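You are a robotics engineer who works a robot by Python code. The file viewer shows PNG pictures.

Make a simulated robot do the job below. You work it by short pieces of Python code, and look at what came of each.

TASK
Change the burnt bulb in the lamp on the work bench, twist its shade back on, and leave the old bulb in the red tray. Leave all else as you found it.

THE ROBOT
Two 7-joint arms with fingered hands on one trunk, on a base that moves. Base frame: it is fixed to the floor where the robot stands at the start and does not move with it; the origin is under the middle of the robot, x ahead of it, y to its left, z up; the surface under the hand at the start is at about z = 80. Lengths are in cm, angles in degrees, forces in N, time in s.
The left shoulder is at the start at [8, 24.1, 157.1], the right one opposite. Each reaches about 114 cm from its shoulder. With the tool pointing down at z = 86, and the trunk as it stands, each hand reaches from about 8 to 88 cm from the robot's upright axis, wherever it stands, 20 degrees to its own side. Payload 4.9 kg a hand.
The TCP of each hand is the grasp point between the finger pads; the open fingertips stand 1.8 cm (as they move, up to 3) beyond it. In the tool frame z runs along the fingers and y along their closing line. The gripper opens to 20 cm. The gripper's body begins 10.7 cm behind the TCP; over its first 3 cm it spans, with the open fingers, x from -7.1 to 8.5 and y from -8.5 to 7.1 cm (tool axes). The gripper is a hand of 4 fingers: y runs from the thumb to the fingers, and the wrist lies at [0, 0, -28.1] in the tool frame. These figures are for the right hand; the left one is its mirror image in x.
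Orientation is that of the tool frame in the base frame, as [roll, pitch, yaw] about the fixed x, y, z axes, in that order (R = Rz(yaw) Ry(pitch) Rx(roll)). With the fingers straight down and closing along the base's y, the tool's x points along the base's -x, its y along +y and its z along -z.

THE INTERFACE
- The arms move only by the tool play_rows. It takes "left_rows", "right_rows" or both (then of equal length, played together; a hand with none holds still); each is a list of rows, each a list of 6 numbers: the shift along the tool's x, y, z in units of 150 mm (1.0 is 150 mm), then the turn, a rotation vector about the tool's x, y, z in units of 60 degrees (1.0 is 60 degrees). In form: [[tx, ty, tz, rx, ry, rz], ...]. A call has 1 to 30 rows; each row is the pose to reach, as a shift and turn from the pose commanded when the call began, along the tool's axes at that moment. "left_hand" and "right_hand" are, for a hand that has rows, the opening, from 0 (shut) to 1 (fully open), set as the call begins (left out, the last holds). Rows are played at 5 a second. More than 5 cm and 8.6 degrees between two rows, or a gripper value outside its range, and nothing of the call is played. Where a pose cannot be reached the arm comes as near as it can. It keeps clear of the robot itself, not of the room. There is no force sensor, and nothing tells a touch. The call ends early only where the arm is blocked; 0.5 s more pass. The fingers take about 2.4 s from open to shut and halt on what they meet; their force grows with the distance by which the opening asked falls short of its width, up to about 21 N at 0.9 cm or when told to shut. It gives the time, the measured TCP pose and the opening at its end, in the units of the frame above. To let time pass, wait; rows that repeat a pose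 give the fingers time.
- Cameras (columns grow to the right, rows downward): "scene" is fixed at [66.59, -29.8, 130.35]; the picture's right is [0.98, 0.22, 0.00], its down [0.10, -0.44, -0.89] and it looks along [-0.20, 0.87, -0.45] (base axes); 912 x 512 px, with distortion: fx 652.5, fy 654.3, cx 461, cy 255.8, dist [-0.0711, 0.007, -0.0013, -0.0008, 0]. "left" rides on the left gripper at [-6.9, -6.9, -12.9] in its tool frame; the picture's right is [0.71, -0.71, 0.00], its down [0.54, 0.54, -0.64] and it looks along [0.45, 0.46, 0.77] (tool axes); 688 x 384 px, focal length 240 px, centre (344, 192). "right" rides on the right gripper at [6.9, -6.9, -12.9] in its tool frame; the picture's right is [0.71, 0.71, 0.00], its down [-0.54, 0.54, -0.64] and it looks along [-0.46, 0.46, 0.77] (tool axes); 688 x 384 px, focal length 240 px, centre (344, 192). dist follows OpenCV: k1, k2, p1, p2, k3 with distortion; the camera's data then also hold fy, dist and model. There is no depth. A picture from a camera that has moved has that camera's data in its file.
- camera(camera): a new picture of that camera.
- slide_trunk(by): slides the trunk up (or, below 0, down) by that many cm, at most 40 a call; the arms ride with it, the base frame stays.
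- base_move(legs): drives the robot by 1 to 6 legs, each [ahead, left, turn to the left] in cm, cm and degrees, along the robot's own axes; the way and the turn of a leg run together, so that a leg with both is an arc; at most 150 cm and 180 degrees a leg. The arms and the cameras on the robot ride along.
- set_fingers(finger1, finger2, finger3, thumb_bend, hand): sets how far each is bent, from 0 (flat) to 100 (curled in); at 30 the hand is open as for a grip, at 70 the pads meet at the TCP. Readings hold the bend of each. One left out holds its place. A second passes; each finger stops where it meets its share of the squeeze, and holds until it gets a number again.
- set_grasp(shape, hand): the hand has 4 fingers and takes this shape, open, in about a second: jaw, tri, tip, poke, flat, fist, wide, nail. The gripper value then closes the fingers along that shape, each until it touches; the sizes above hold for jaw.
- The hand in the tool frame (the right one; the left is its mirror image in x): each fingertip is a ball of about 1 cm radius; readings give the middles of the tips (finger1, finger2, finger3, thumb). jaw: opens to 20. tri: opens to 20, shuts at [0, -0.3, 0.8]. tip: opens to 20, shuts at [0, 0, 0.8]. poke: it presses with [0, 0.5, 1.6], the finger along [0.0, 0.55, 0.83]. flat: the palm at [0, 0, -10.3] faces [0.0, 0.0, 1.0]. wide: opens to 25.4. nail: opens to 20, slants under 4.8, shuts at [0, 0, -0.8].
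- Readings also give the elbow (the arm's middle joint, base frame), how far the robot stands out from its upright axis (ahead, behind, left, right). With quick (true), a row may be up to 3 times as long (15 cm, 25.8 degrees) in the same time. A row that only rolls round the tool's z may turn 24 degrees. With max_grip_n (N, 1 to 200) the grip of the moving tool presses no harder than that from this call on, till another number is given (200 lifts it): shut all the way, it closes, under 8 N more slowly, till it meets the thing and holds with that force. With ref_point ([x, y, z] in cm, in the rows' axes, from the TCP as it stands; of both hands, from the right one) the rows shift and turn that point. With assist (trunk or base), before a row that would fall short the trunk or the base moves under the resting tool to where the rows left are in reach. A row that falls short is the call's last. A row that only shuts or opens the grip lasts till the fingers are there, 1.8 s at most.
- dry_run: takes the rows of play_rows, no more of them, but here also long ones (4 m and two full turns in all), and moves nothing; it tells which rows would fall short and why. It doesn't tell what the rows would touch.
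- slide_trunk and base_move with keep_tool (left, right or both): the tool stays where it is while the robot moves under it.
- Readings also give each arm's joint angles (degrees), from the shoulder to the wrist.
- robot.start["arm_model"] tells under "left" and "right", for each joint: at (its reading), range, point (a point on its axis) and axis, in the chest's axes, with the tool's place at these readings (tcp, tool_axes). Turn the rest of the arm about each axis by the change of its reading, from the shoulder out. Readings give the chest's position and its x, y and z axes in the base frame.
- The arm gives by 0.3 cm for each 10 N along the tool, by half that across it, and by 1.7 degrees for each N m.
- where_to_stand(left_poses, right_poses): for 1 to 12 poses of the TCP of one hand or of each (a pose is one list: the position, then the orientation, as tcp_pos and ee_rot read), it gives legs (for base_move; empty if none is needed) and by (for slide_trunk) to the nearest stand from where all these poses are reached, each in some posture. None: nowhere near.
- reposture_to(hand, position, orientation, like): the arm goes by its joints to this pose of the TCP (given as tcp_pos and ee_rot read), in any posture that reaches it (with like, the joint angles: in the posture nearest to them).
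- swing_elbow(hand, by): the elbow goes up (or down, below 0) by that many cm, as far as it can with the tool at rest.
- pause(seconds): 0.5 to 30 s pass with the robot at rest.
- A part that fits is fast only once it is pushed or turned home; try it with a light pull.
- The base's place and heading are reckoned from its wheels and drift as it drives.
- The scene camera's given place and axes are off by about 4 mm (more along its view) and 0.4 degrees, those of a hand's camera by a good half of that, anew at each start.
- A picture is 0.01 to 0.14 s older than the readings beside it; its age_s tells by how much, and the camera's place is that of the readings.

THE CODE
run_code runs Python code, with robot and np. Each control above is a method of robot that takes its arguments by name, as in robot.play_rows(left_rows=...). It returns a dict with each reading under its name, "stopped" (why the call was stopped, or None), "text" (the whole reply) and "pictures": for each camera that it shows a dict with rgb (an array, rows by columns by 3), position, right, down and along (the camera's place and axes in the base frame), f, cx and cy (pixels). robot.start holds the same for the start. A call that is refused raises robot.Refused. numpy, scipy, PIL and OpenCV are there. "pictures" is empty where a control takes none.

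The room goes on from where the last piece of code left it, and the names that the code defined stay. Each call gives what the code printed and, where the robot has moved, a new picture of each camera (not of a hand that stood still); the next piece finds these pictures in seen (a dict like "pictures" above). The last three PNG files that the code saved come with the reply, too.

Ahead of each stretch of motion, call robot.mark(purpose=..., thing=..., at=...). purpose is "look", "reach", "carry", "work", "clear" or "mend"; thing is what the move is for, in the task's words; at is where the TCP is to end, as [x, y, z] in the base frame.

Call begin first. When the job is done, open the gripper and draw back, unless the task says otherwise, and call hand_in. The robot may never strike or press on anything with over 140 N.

Request:
begin()

```text
The code runs in /workdir/runs/start0.
t: 0.0
left_tcp_pos: [42.98, 50.68, 97.13]
left_ee_rot: [-179.9, -0.2, 180.0]
left_width: 19.98
left_shape: jaw
left_bend: [30.0, 30.0, 30.0, 30.0]
left_fingertips: [[-10.97, 0.03, 0.8], [0.01, 10.97, 0.72], [11.01, -0.02, 0.78], [0.03, -10.94, 0.76]]
left_joint angles: [29.8, 0.2, 7.6, 114.0, 0.0, -114.0, 52.6]
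left_elbow: [11.54, 26.68, 112.36]
right_tcp_pos: [58.35, 6.89, 102.15]
right_ee_rot: [-179.8, -0.1, 179.9]
right_width: 20.0
right_shape: jaw
right_bend: [30.0, 30.0, 30.0, 30.0]
right_fingertips: [[10.95, 0.0, 0.82], [0.05, 10.92, 0.79], [-10.97, 0.02, 0.81], [0.07, -10.98, 0.7]]
right_joint angles: [-26.9, 20.6, -6.2, 94.4, 2.3, -114.8, -56.3]
right_elbow: [25.51, -14.87, 116.66]
trunk travel left (down, up): [-58.9, 25.1]
robot x, y, heading: [-0.25, 0.01, -0.0]
stands out: [70.4, 30.0, 62.8, 34.4]
chest position: [0.5, 0.12, 157.13]
chest axes: [[1.0, 0.0, -0.003], [0.0, 1.0, -0.0016], [0.003, 0.0016, 1.0]]
at 0 s; pictures: scene, right, left
```

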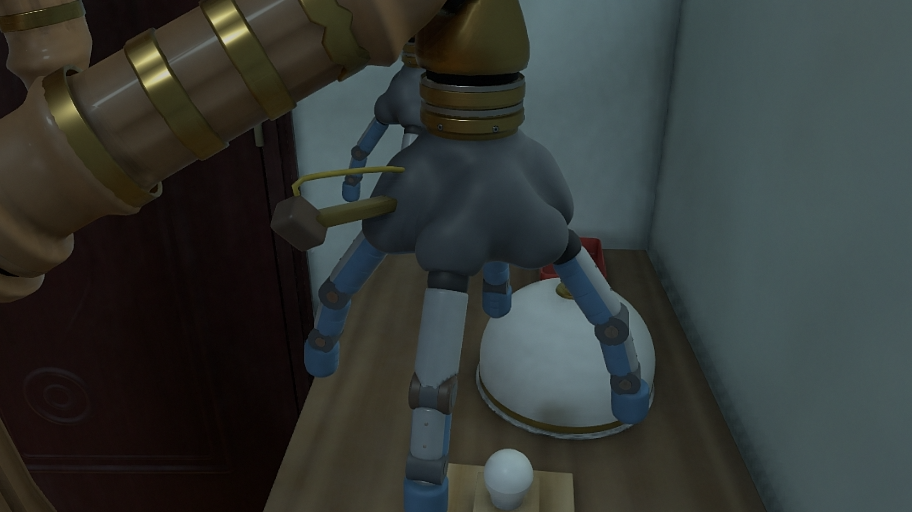

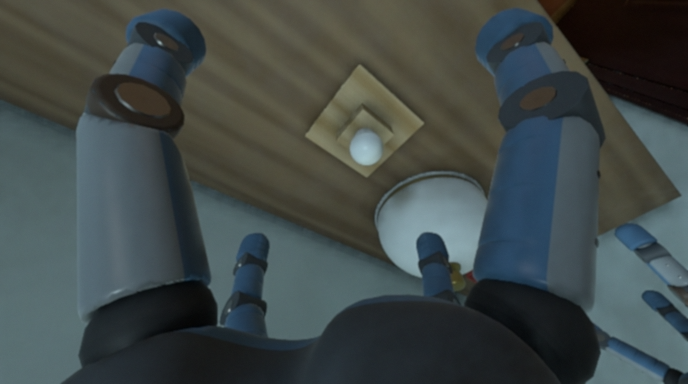

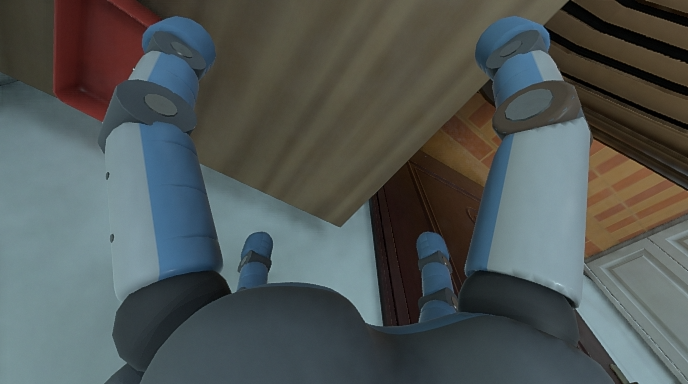

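```python
from PIL import Image
import cv2, json
print(robot.start.keys())
P=robot.start['pictures']
for k,v in P.items():
    print(k,{a:(b if a!='rgb' else b.shape) for a,b in v.items()})
def save(p,name,box=None,s=2,gam=0.7):
    im=p['rgb']
    im=(255*(im/255.)**gam).astype(np.uint8)
    if box: im=im[box[1]:box[3],box[0]:box[2]]
    im=cv2.resize(im,None,fx=s,fy=s,interpolation=cv2.INTER_CUBIC)
    Image.fromarray(im).save(name)
save(P['scene'],'s.png',(400,200,760,512),4)
save(P['right'],'r.png',(280,40,560,320),4)
print(robot.start['arm_model'])
```

```text
dict_keys(['stopped', 'text', 't', 'left_tcp_pos', 'left_ee_rot', 'left_width', 'left_shape', 'left_bend', 'left_fingertips', 'left_joint angles', 'left_elbow', 'right_tcp_pos', 'right_ee_rot', 'right_width', 'right_shape', 'right_bend', 'right_fingertips', 'right_joint angles', 'right_elbow', 'trunk travel left (down, up)', 'robot x, y, heading', 'stands out', 'chest position', 'chest axes', 'pictures', 'arm_model'])
scene {'position': array([ 66.59, -29.8 , 130.35]), 'right': array([0.9752, 0.2213, 0.    ]), 'down': array([ 0.0995, -0.4384, -0.8933]), 'along': array([-0.1977,  0.8711, -0.4495]), 'f': 652.5, 'cx': 461.0, 'cy': 255.8, 'fy': 654.3, 'dist': array([-0.0711,  0.007 , -0.0013, -0.0008,  0.    ]), 'model': 'radial', 'age_s': 0.111, 'rgb': (512, 912, 3)}
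right {'position': array([ 5.1370e+01, -2.0000e-02,  1.1514e+02]), 'right': array([-7.071e-01,  7.071e-01, -4.000e-04]), 'down': array([0.5426, 0.5429, 0.641 ]), 'along': array([ 0.4534,  0.453 , -0.7676]), 'f': 239.9, 'cx': 344.0, 'cy': 192.0, 'age_s': 0.106, 'rgb': (384, 688, 3)}
left {'position': array([ 49.87,  43.79, 110.19]), 'right': array([-0.706 , -0.7082,  0.0021]), 'down': array([-0.5408,  0.5409,  0.6443]), 'along': array([-0.4574,  0.4537, -0.7648]), 'f': 239.9, 'cx': 344.0, 'cy': 192.0, 'age_s': 0.122, 'rgb': (384, 688, 3)}
{'left': {'at': [29.76, 0.19, 7.63, 113.96, 0.02, -114.03, 52.61], 'range': [[-107.0, 107.0], [-66.0, 124.0], [-147.0, 147.0], [2.0, 147.0], [-164.0, 164.0], [-115.0, 115.0], [-172.0, 172.0]], 'point': [[7.49, 23.83, 11.11], [7.52, 23.85, 0.07], [7.6, 23.89, -13.34], [11.08, 26.51, -44.62], [21.99, 34.85, -42.94], [42.3, 50.39, -31.37], [42.34, 50.41, -38.37]], 'axis': [[-0.003, -0.0016, 1.0], [0.4964, -0.8681, 0.0001], [-0.0059, -0.0032, 1.0], [0.6073, -0.7945, 0.001], [-0.7236, -0.5537, -0.4122], [0.6072, -0.7945, 0.0013], [-0.0051, -0.0022, 1.0]], 'slides': [False, False, False, False, False, False, False], 'tcp': [42.44, 50.46, -59.45], 'tool_axes': [[-1.0, 0.0, -0.0051], [-0.0001, 1.0, 0.0022], [0.0051, 0.0022, -1.0]]}, 'right': {'at': [-26.92, 20.63, -6.15, 94.45, 2.35, -114.85, -56.31], 'range': [[-107.0, 107.0], [-66.0, 124.0], [-147.0, 147.0], [2.0, 147.0], [-164.0, 164.0], [-115.0, 115.0], [-172.0, 172.0]], 'point': [[7.49, -24.36, 11.03], [7.52, -24.34, 0.0], [11.78, -22.18, -12.54], [24.93, -15.0, -40.33], [36.44, -7.54, -38.46], [57.58, 6.56, -26.54], [57.61, 6.57, -33.53]], 'axis': [[0.003, 0.0016, -1.0], [0.4527, -0.8916, 0.0], [0.3171, 0.161, -0.9346], [0.5394, -0.8412, 0.0381], [0.7531, 0.5022, 0.425], [0.5544, -0.8322,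 0.001], [0.005, 0.0021, -1.0]], 'slides': [False, False, False, False, False, False, False], 'tcp': [57.72, 6.62, -54.61], 'tool_axes': [[-1.0, 0.0003, -0.005], [0.0003, 1.0, 0.0021], [0.005, 0.0021, -1.0]]}}
at 0 s; pictures: s.png, r.png
```

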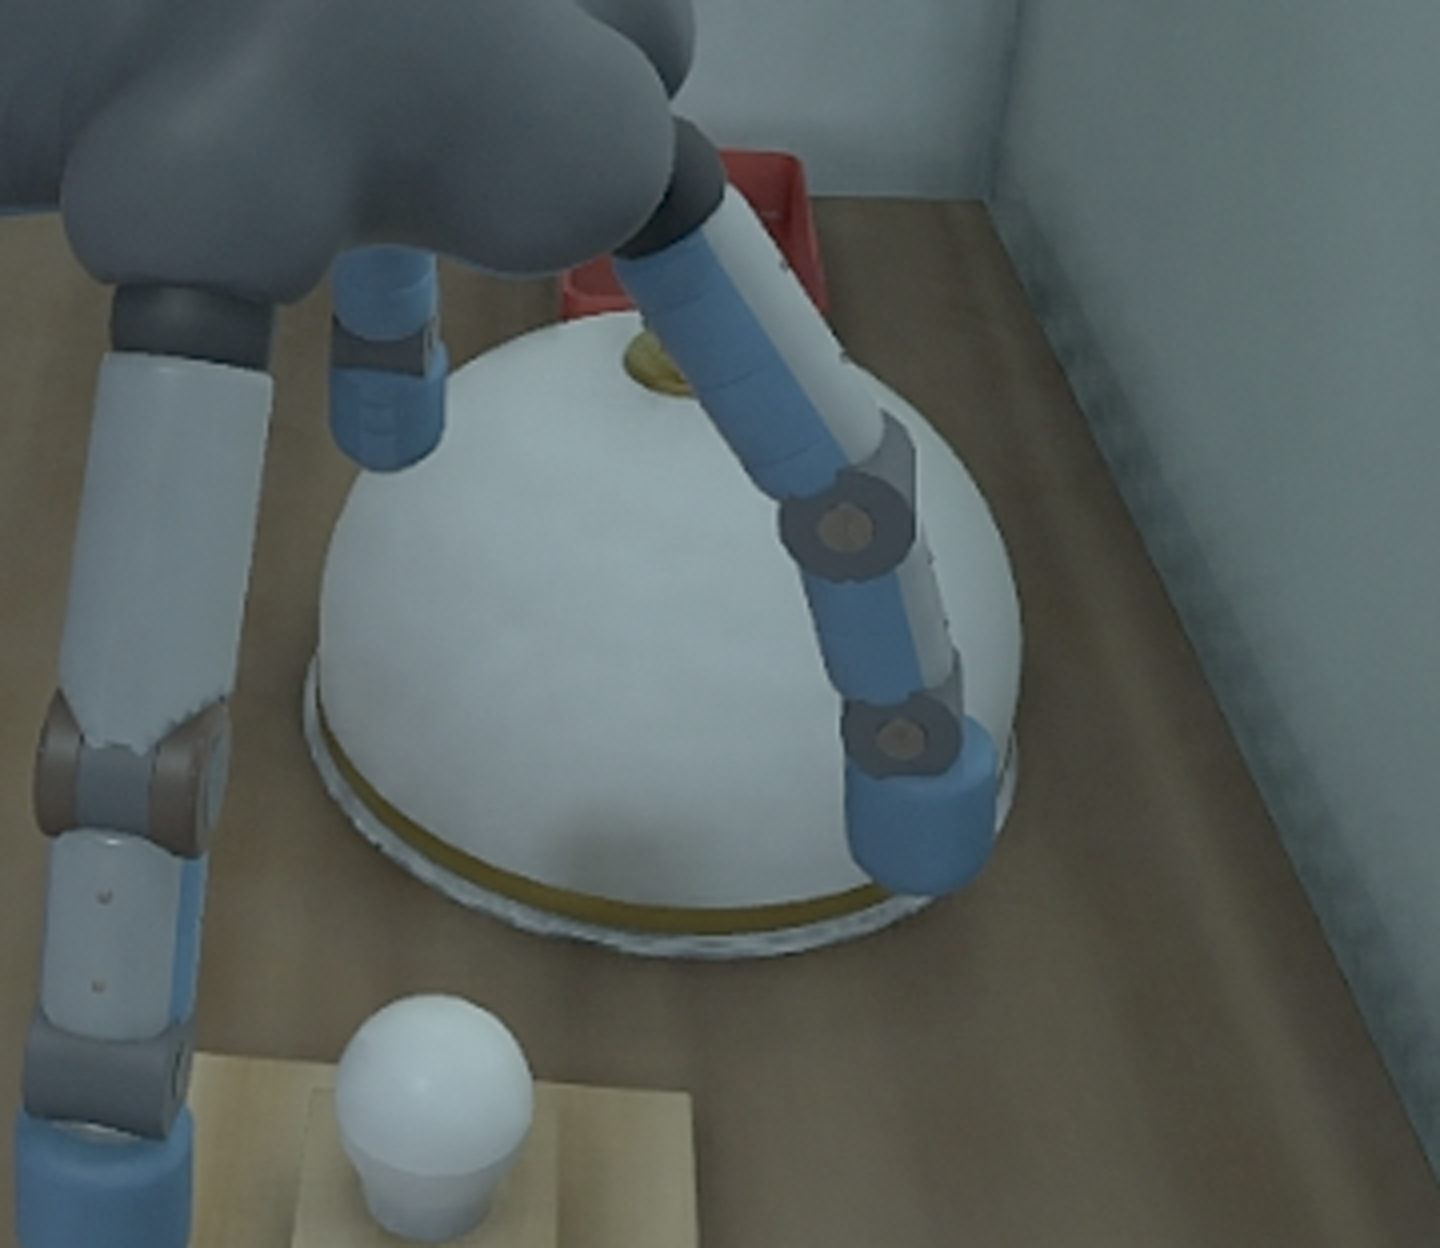

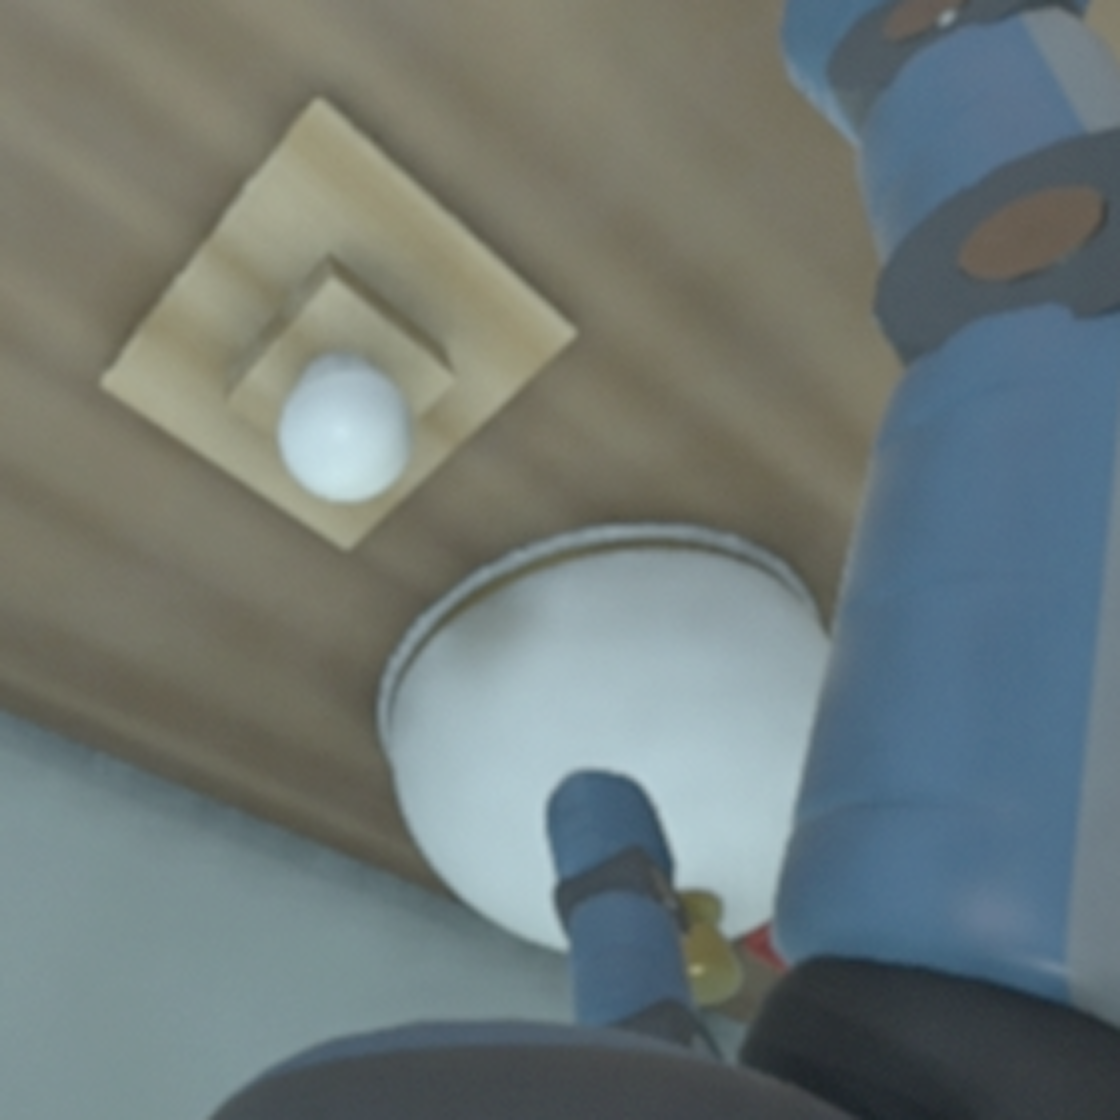

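```python
from scipy.spatial.transform import Rotation as Rot
from scipy.optimize import least_squares
np.set_printoptions(precision=2,suppress=True)
def ray(p,u,v):
    if 'dist' in p:
        K=np.array([[p['f'],0,p['cx']],[0,p['fy'],p['cy']],[0,0,1]])
        x,y=cv2.undistortPoints(np.array([[[u,v]]],float),K,np.array(p['dist'],float))[0,0]
    else:
        x,y=(u-p['cx'])/p['f'],(v-p['cy'])/p['f']
    d=x*np.array(p['right'])+y*np.array(p['down'])+np.array(p['along'])
    return np.array(p['position'],float),d/np.linalg.norm(d)
def onz(p,u,v,z):
    o,d=ray(p,u,v); return o+d*(z-o[2])/d[2]
def proj(p,X):
    X=np.atleast_2d(X)-np.array(p['position'])
    c=np.stack([X@p['right'],X@p['down'],X@p['along']],1)
    x,y=c[:,0]/c[:,2],c[:,1]/c[:,2]
    if 'dist' in p:
        k1,k2,p1,p2,k3=p['dist']; r2=x*x+y*y; f=1+k1*r2+k2*r2**2
        x,y=x*f+2*p1*x*y+p2*(r2+2*x*x), y*f+p1*(r2+2*y*y)+2*p2*x*y
    return np.stack([p['cx']+p['f']*x,p['cy']+p.get('fy',p['f'])*y],1)
def tri(*obs):
    A=np.zeros((3,3));b=np.zeros(3);R=[]
    for p,u,v in obs:
        o,d=ray(p,u,v);M=np.eye(3)-np.outer(d,d);A+=M;b+=M@o;R.append((o,M))
    X=np.linalg.solve(A,b)
    return X,[round(float(np.linalg.norm(M@(X-o))),2) for o,M in R]
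S,Rr,L=P['scene'],P['right'],P['left']
print('bulb',tri((S,400+434/4,200+1092/4),(Rr,280+346/4,40+435/4)))
print('stand corner',tri((S,400+691/4,200+1094/4),(Rr,280+347/4,40+549/4)))
print('knob base',tri((S,400+680/4,200+360/4),(Rr,280+700/4,40+910/4)))
for uv in [(320,98),(577,333),(347,549),(101,381)]:
    print('stand',onz(Rr,280+uv[0]/4,40+uv[1]/4,80.5))
for uv in [(305,700),(400,860),(520,925),(690,958),(850,930),(1015,760)]:
    print('lamp base',onz(S,400+uv[0]/4,200+uv[1]/4,80))
for uv in [(380,710),(420,620),(520,550),(640,522),(760,550),(820,620)]:
    print('lamp base R',onz(Rr,280+uv[0]/4,40+uv[1]/4,80.5))
for uv in [(647,250),(770,511),(265,511),(313,380),(390,254)]:
    print('bench',onz(S,*uv,80))
for uv in [(340,227),(0,72),(480,85)]:
    print('bench L',onz(L,*uv,80))
for uv in [(680,196),(600,236),(555,25),(0,100)]:
    print('bench R',onz(Rr,*uv,80))
for uv in [(541,270),(600,239),(605,275)]:
    print('tray',onz(S,*uv,84))
for uv in [(55,95),(55,0),(160,20),(100,120)]:
    print('tray L',onz(L,*uv,84))
save(P['left'],'l.png',None,2)
save(P['scene'],'s.png',None,2,0.6)
save(P['right'],'r.png',None,2)
```

```text
bulb (array([61.03, 14.01, 85.91]), [0.11, 0.11])
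stand corner (array([66.86, 21.32, 79.9 ]), [0.09, 0.09])
knob base (array([64.26, 41.24, 90.55]), [0.03, 0.03])
stand [55.05  6.59 80.5 ]
stand [53.6  19.42 80.5 ]
stand [66.52 20.87 80.5 ]
stand [67.92  7.91 80.5 ]
lamp base [53.72 35.62 80.  ]
lamp base [57.94 28.77 80.  ]
lamp base [61.71 26.78 80.  ]
lamp base [66.5  26.45 80.  ]
lamp base [70.83 28.54 80.  ]
lamp base [75.64 37.32 80.  ]
lamp base R [72.15 29.79 80.5 ]
lamp base R [66.84 26.46 80.5 ]
lamp base R [61.08 26.38 80.5 ]
lamp base R [56.48 28.83 80.5 ]
lamp base R [53.48 33.98 80.5 ]
lamp base R [53.4  39.89 80.5 ]
bench [75.85 77.19 80.  ]
bench [86.41 20.17 80.  ]
bench [38.04  9.57 80.  ]
bench [34.02 30.01 80.  ]
bench [32.34 65.73 80.  ]
bench L [26.26 68.29 80.  ]
bench L [72.73 76.99 80.  ]
bench L [32.16 38.36 80.  ]
bench R [26.88 67.36 80.  ]
bench R [40.48 70.6  80.  ]
bench R [35.56 20.15 80.  ]
bench R [ 95.06 -26.7   80.  ]
tray [59.1  58.04 84.  ]
tray [67.49 71.23 84.  ]
tray [68.67 58.56 84.  ]
tray L [65.46 71.52 84.  ]
tray L [66.73 61.63 84.  ]
tray L [59.93 56.78 84.  ]
tray L [61.41 71.38 84.  ]
at 0 s; pictures: l.png, s.png, r.png
```

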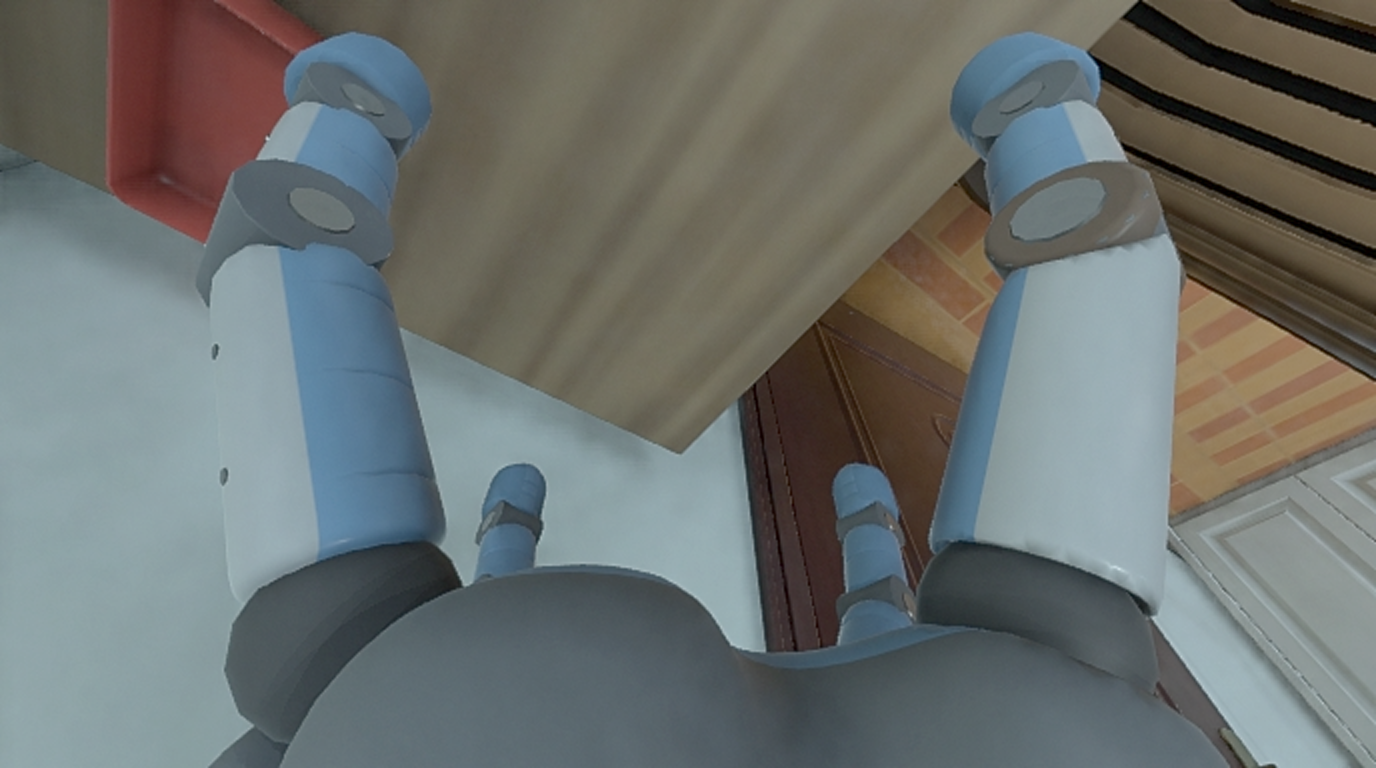

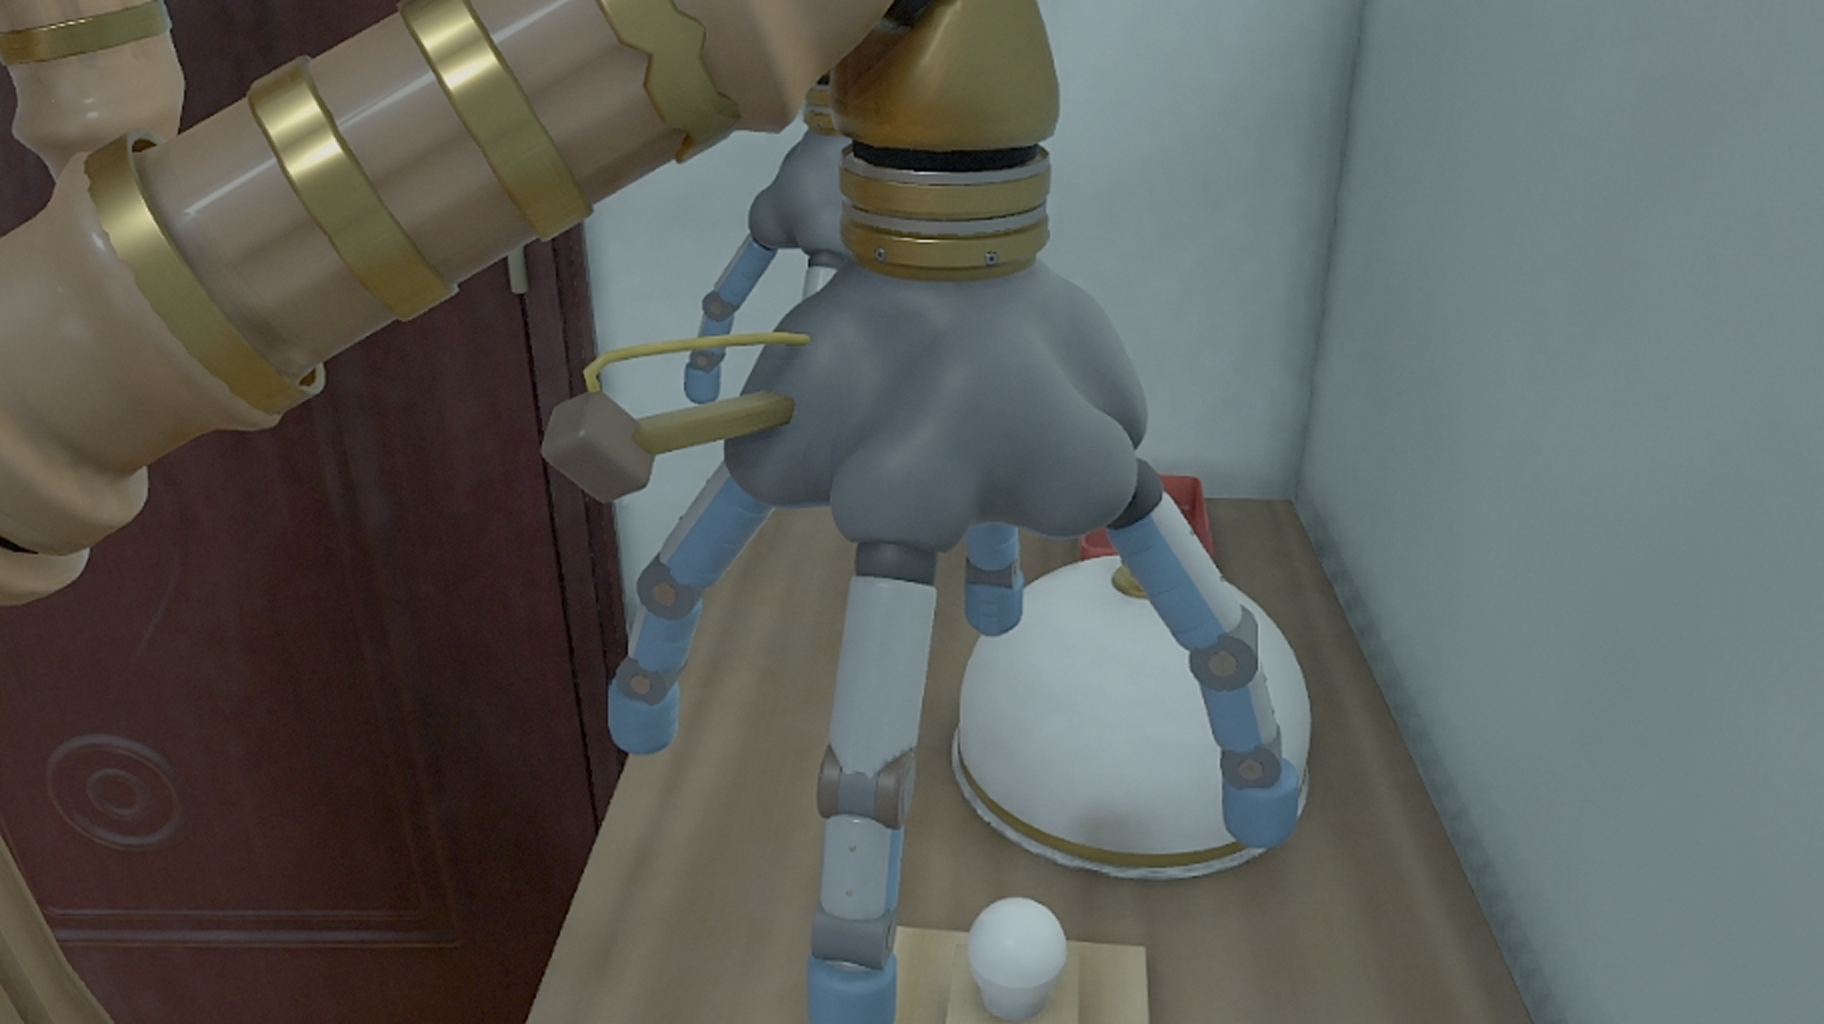

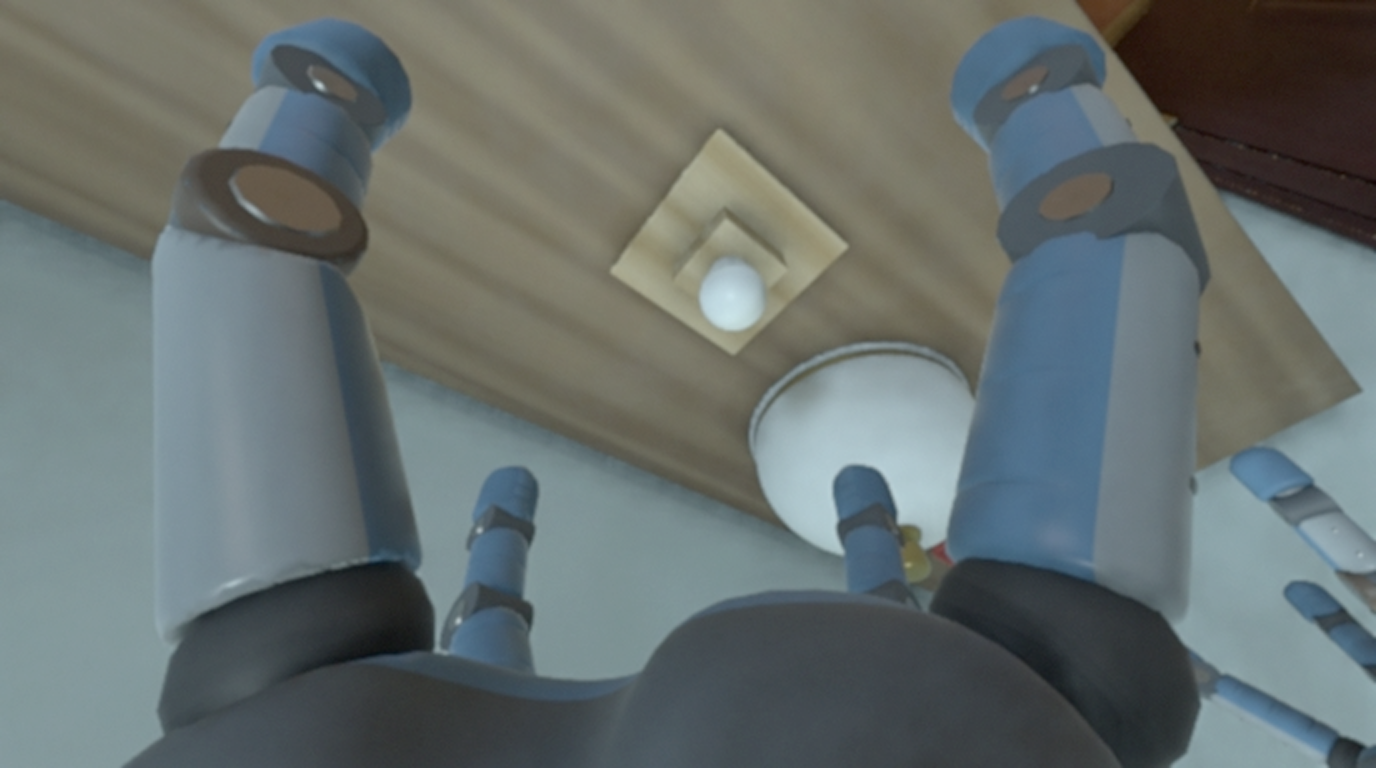

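```python
pts=[onz(S,400+u/4,200+v/4,80.3)[:2] for u,v in [(305,700),(400,860),(520,925),(690,958),(850,930),(1015,760)]]
pts+=[onz(Rr,280+u/4,40+v/4,80.3)[:2] for u,v in [(380,710),(420,620),(520,550),(640,522),(760,550),(820,620)]]
pts=np.array(pts)
r=least_squares(lambda q:np.linalg.norm(pts-q[:2],axis=1)-q[2],[64,37,11]);print(r.x,r.fun)
for z in range(90,100): print(z,proj(S,[r.x[0],r.x[1],z]),(proj(Rr,[r.x[0],r.x[1],z])-[280,40])*4)
def RM(rpy): return Rot.from_euler('xyz',rpy,degrees=True)
def down(yaw): return RM([180,0,yaw])
state=robot.start
cmd={h:(np.array(state[h+'_tcp_pos']),RM(state[h+'_ee_rot'])) for h in('left','right')}
def torows(h,poses):
    p0,R0=cmd[h]
    return [list(R0.inv().apply(p-p0)/15)+list((R0.inv()*R).as_rotvec(degrees=True)/60) for p,R in poses]
def dry(h,poses):
    return robot.dry_run(**{h+'_rows':torows(h,poses)})['text']
A=lambda *a:np.array(a,float)
print(dry('left',[(A(64.5,37.4,104),down(180)),(A(64.5,37.4,95),down(180)),(A(64.5,37.4,107),down(220)),(A(43,52,107),down(220)),(A(43,52,94),down(220)),(A(43,52,102),down(220)),(A(64.5,37.4,100),down(120)),(A(64.5,37.4,88),down(120)),(A(63,64,100),down(180)),(A(63,64,84),down(180))]))
print(dry('right',[(A(50,-18,102),down(180))]))
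```

```text
[64.33 37.31 11.14] [-0.41 -0.23  0.03  0.26  0.04  0.13 -0.32 -0.13  0.09  0.27  0.14  0.13]
90 [[567.75 309.97]] [[649.19 862.92]]
91 [[568.39 302.69]] [[656.48 882.55]]
92 [[569.04 295.32]] [[664.05 902.92]]
93 [[569.69 287.85]] [[671.92 924.07]]
94 [[570.35 280.3 ]] [[680.09 946.06]]
95 [[571.01 272.65]] [[688.6  968.93]]
96 [[571.68 264.91]] [[697.45 992.74]]
97 [[572.35 257.08]] [[ 706.67 1017.54]]
98 [[573.04 249.14]] [[ 716.28 1043.4 ]]
99 [[573.72 241.12]] [[ 726.32 1070.39]]
every row is in reach
left fingertips at the last pose, as now bent (base frame): [[74.0, 64.0, 83.6], [63.0, 75.0, 83.5], [52.0, 64.0, 83.5], [63.0, 53.0, 83.5]]
every row is in reach
right fingertips at the last pose, as now bent (base frame): [[39.0, -18.1, 101.2], [49.9, -7.2, 101.2], [60.8, -18.0, 101.2], [49.9, -29.1, 101.1]]
at 0 s; pictures: scene
```

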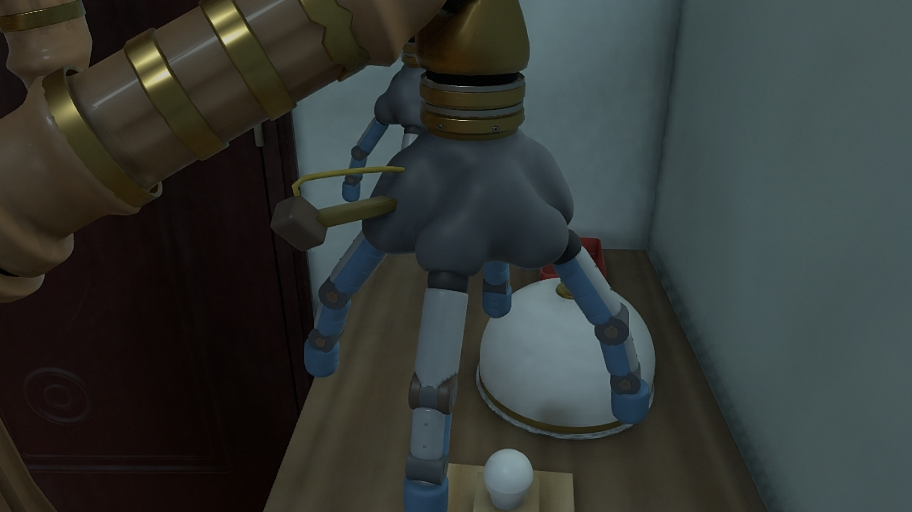

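```python
from scipy.interpolate import PchipInterpolator
yaw={'left':180.,'right':180.}
def smooth(way,step=3.5,ystep=7.5,n=None,minn=2):
    """way: list of [x,y,z,yaw]; eased rows through them"""
    W=np.array(way,float)
    d=np.maximum(np.linalg.norm(np.diff(W[:,:3],axis=0),axis=1)/step,np.abs(np.diff(W[:,3]))/ystep)
    s=np.r_[0,np.cumsum(np.maximum(d,1e-6))]
    f=PchipInterpolator(s,W,axis=0)
    N=n or max(minn,int(np.ceil(s[-1]))+1)
    while True:
        w=np.ones(N)
        if N>=4: w[0]=w[-1]=0.5
        t=np.r_[0,np.cumsum(w)]/w.sum()*s[-1]
        Q=f(t);D=np.diff(Q,axis=0)
        if n or (np.linalg.norm(D[:,:3],axis=1).max()<=min(4.9,step*1.25) and np.abs(D[:,3]).max()<=ystep*1.1): return Q[1:]
        N+=1
def toposes(Q): return [(q[:3].copy(),down(q[3])) for q in Q]
def here(h): return list(cmd[h][0])+[yaw[h]]
def rep(r,h='left'):
    print('t',r['t'],'stopped',r['stopped'],h,r[h+'_tcp_pos'],r[h+'_ee_rot'],'w',r[h+'_width'],'q',r[h+'_joint angles'],'bend',r[h+'_bend'])
def play(Ql=None,Qr=None,**kw):
    global state
    a={}
    for h,Q in(('left',Ql),('right',Qr)):
        if Q is not None: a[h+'_rows']=torows(h,toposes(Q))
    r=robot.play_rows(**a,**kw);state=r
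    for h,Q in(('left',Ql),('right',Qr)):
        if Q is not None:
            cmd[h]=toposes(Q)[-1];yaw[h]=float(Q[-1][3]);rep(r,h)
    if r['stopped']: print(r['text'])
    return r
Ql=smooth([here('left'),[50,46,102,135],[64.3,37.3,103,45]],ystep=7.7)
Qr=smooth([here('right'),[50,-18,102,180]],n=len(Ql))
print(len(Ql))
robot.mark(purpose='reach',thing='lamp shade',at=[64.3,37.3,103])
r=play(Ql,Qr,left_hand=0.45)
print(r['text'])
```

```text
19
t 10.6 stopped None left [64.37, 37.29, 103.28] [-179.8, -0.2, 45.1] w 9.11 q [-36.7, 39.1, 74.1, 98.0, -39.0, -105.8, -90.8] bend [52.0, 52.0, 52.0, 52.0]
t 10.6 stopped None right [49.97, -18.16, 101.82] [179.7, -0.1, -179.9] w 20.0 q [67.5, 40.7, -103.4, 120.7, 41.1, -104.6, -37.4] bend [30.0, 30.0, 30.0, 30.0]
t: 10.6
left_tcp_pos: [64.37, 37.29, 103.28]
left_ee_rot: [-179.8, -0.2, 45.1]
left_width: 9.11
left_shape: jaw
left_bend: [52.0, 52.0, 52.0, 52.0]
left_fingertips: [[-5.41, -0.02, 0.75], [0.03, 5.39, 0.79], [5.34, -0.05, 0.77], [-0.06, -5.51, 0.84]]
left_joint angles: [-36.7, 39.1, 74.1, 98.0, -39.0, -105.8, -90.8]
left_elbow: [33.73, 9.7, 123.11]
right_tcp_pos: [49.97, -18.16, 101.82]
right_ee_rot: [179.7, -0.1, -179.9]
right_width: 20.0
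right_shape: jaw
right_bend: [30.0, 30.0, 30.0, 30.0]
right_fingertips: [[10.95, 0.0, 0.82], [0.05, 10.92, 0.79], [-10.97, 0.02, 0.81], [0.07, -10.98, 0.7]]
right_joint angles: [67.5, 40.7, -103.4, 120.7, 41.1, -104.6, -37.4]
right_elbow: [22.7, -48.68, 122.52]
left joints allow a turn about the tool's z of: [100.0, -280.0]
right joints allow a turn about the tool's z of: [220.0, -180.0]
trunk travel left (down, up): [-58.9, 25.1]
robot x, y, heading: [-0.25, 0.01, -0.0]
stands out: [72.2, 30.0, 45.3, 57.9]
chest position: [0.64, -0.17, 157.0]
chest axes: [[1.0, 0.0, -0.0039], [0.0, 1.0, 0.0008], [0.0039, -0.0008, 1.0]]
at 11 s; pictures: scene, right, left
```

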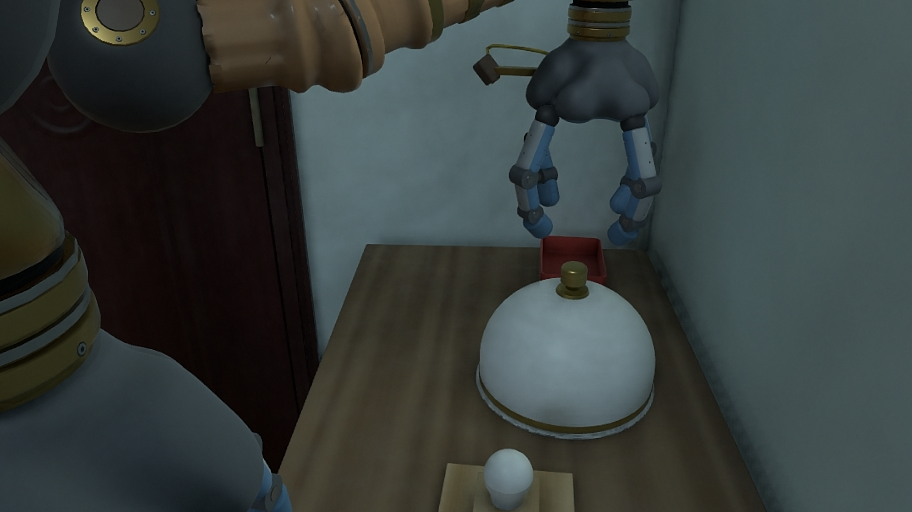

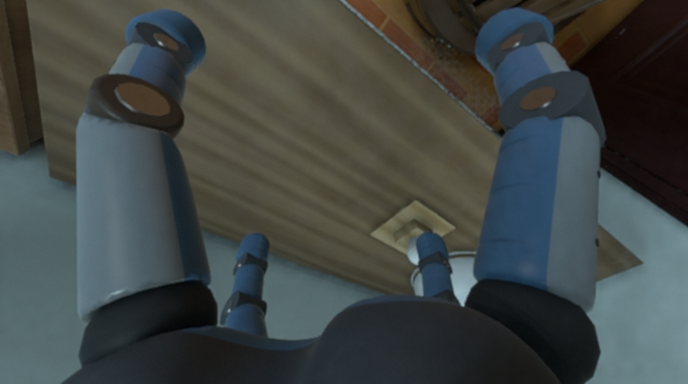

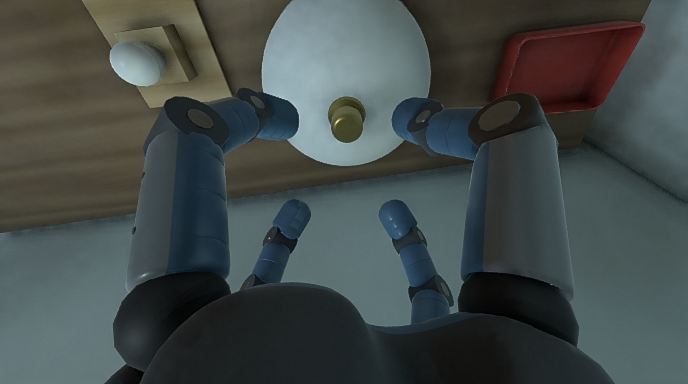

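```python
S1,L1=seen['scene'],seen['left']
save(S1,'s.png',(540,245,610,315),12)
save(L1,'l.png',(310,85,380,155),12)
save(S1,'s2.png',(460,225,680,450),5)
print({k:v for k,v in L1.items() if k!='rgb'})
```

```text
{'position': array([ 54.47,  37.12, 116.12]), 'right': array([-0.  ,  1.  ,  0.01]), 'down': array([0.76, 0.  , 0.64]), 'along': array([ 0.64,  0.01, -0.76]), 'f': 239.9, 'cx': 344.0, 'cy': 192.0, 'age_s': 0.112}
at 11 s; pictures: s.png, l.png, s2.png
```

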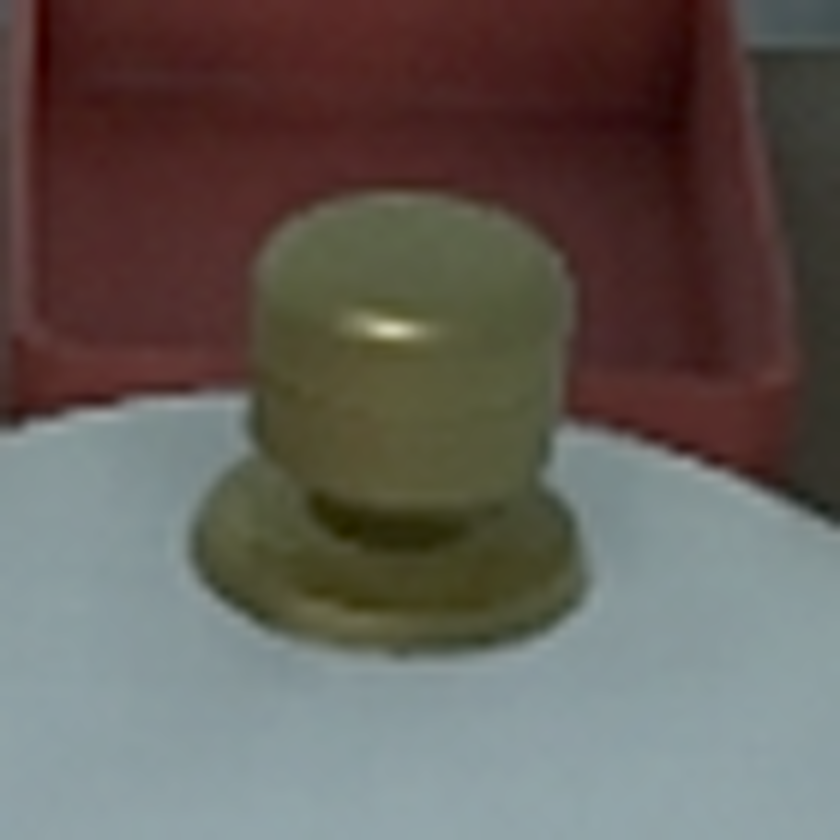

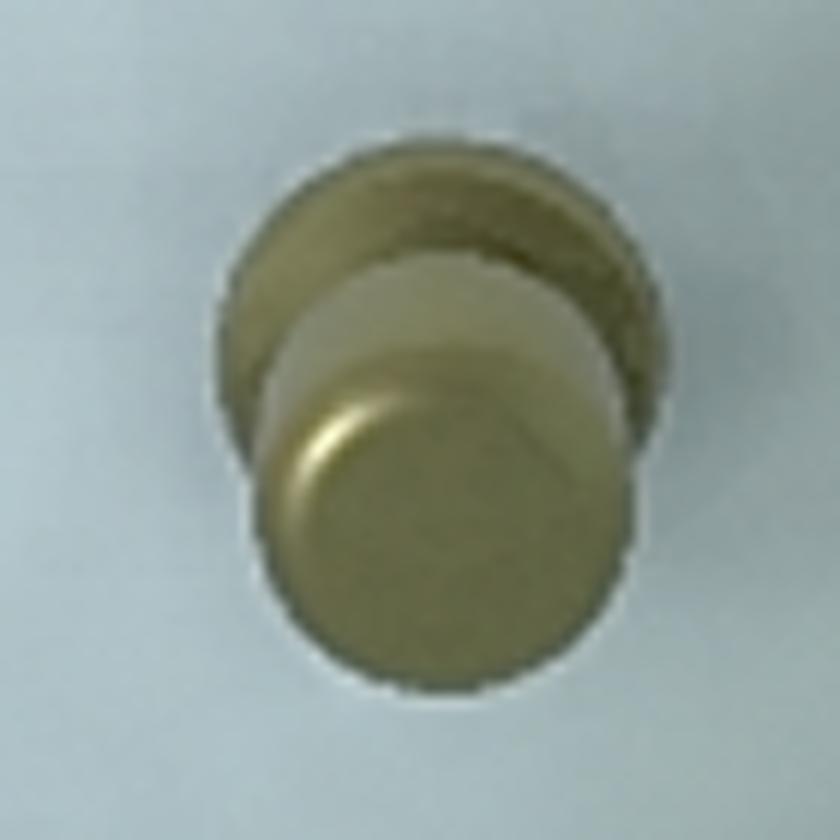

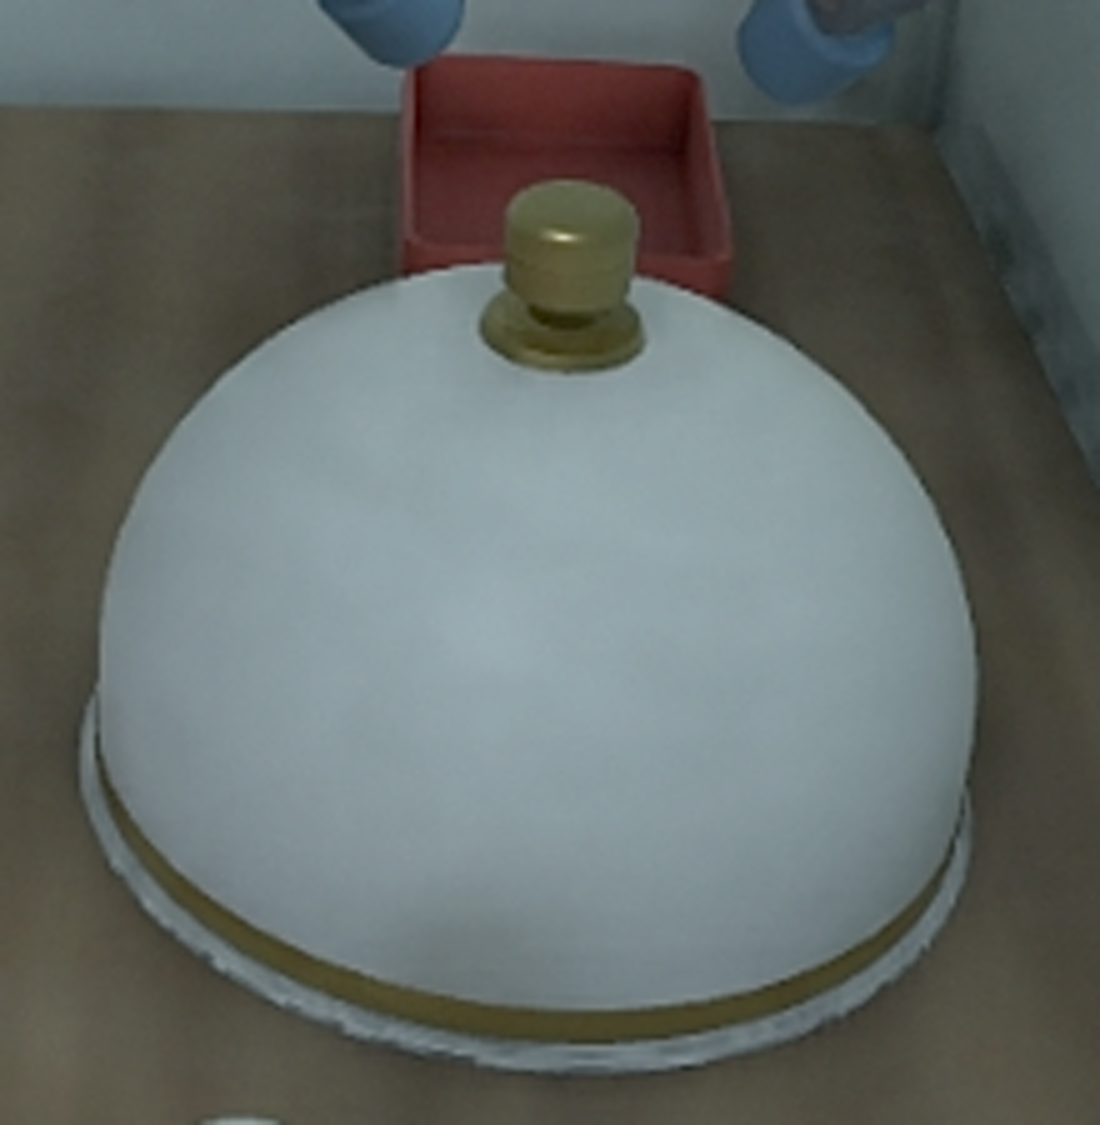

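```python
print('knob top',tri((S1,540+416/12,245+262/12),(L1,310+447/12,85+530/12)))
print('collar',tri((S1,540+392/12,245+552/12),(L1,310+443/12,85+350/12)))
X,_=tri((S1,540+416/12,245+262/12),(L1,310+447/12,85+530/12))
print('dia',(575-252)/12/652.5*((X-S1['position'])@S1['along']), (637-252)/12/239.9*((X-L1['position'])@L1['along']))
print('bulb',tri((S1,508.5,473),(L1,133,63)))
for a,b in [((460+405/5,225+250/5),(512,33)),((460+408/5,225+58/5),(645,22)),((460+705/5,225+68/5),(601,106))]:
    print('tray',tri((S1,*a),(L1,*b)))
print('bench far corner',tri((S1,648,250),(L1,581,146)))
# fingertips check of the cameras
p,R=np.array(state['left_tcp_pos']),RM(state['left_ee_rot'])
for f in state['left_fingertips']: print(proj(S1,p+R.apply(f)),proj(L1,p+R.apply(f)))
im=S1['rgb'].copy();im=(255*(im/255.)**.7).astype(np.uint8);im=cv2.resize(im[150:310,490:690],None,fx=6,fy=6,interpolation=cv2.INTER_CUBIC)
for f in state['left_fingertips']:
    u=(proj(S1,p+R.apply(f))[0]-[490,150])*6; cv2.circle(im,tuple(int(a) for a in u),int(6*652/70),(255,0,0),1)
Image.fromarray(im).save('s.png')
```

```text
knob top (array([64.5 , 37.62, 95.52]), [0.2, 0.2])
collar (array([64.45, 37.65, 92.3 ]), [0.26, 0.26])
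dia 3.0855262026065358 2.9701955465601655
bulb (array([60.99, 13.77, 86.24]), [0.15, 0.15])
tray (array([58.71, 56.59, 83.73]), [0.57, 0.57])
tray (array([57.41, 71.49, 83.18]), [0.31, 0.31])
tray (array([67.34, 74.14, 82.46]), [0.43, 0.43])
bench far corner (array([76.01, 80.07, 78.35]), [0.39, 0.39])
[[537.69 222.8 ]] [[281.2  122.51]]
[[611.35 229.73]] [[297.42 213.16]]
[[611.73 202.17]] [[392.23 212.7 ]]
[[544.5 197. ]] [[409.81 120.63]]
at 11 s; pictures: s.png
```

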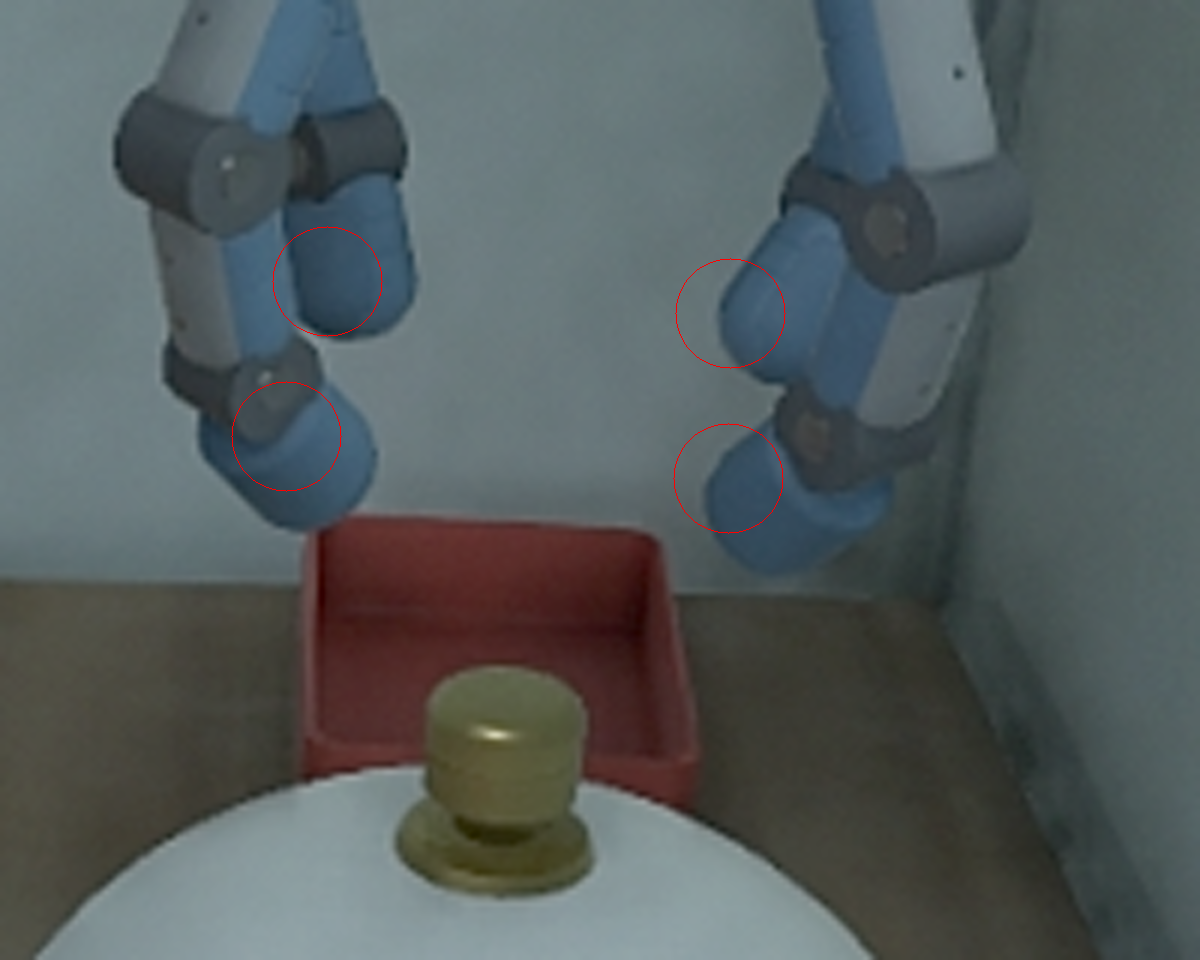

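```python
def overlay(pic,st,box,s,name,h='left',extra=(),rad=1.0):
    p,R=np.array(st[h+'_tcp_pos']),RM(st[h+'_ee_rot'])
    im=(255*(pic['rgb']/255.)**.7).astype(np.uint8);im=cv2.resize(im[box[1]:box[3],box[0]:box[2]],None,fx=s,fy=s,interpolation=cv2.INTER_CUBIC)
    import itertools
    for f in st[h+'_fingertips']:
        X=p+R.apply(f); d=X-pic['position'];D=np.linalg.norm(d);d/=D
        a=np.cross(d,[0.3,0.2,1]);a/=np.linalg.norm(a);b=np.cross(d,a)
        C=[X+rad*(np.cos(t)*a+np.sin(t)*b) for t in np.linspace(0,6.283,40)]
        u=(proj(pic,C)-box[:2])*s
        cv2.polylines(im,[u.astype(np.int32)],True,(255,0,0),1)
    for C in extra:
        u=(proj(pic,C)-box[:2])*s
        cv2.polylines(im,[u.astype(np.int32)],False,(0,255,0),1)
    Image.fromarray(im).save(name)
overlay(L1,state,(240,80,450,250),6,'l.png')
overlay(L,robot.start,(100,0,600,300),3,'l0.png')
st1=state
```

```text
at 11 s; pictures: l.png, l0.png
```

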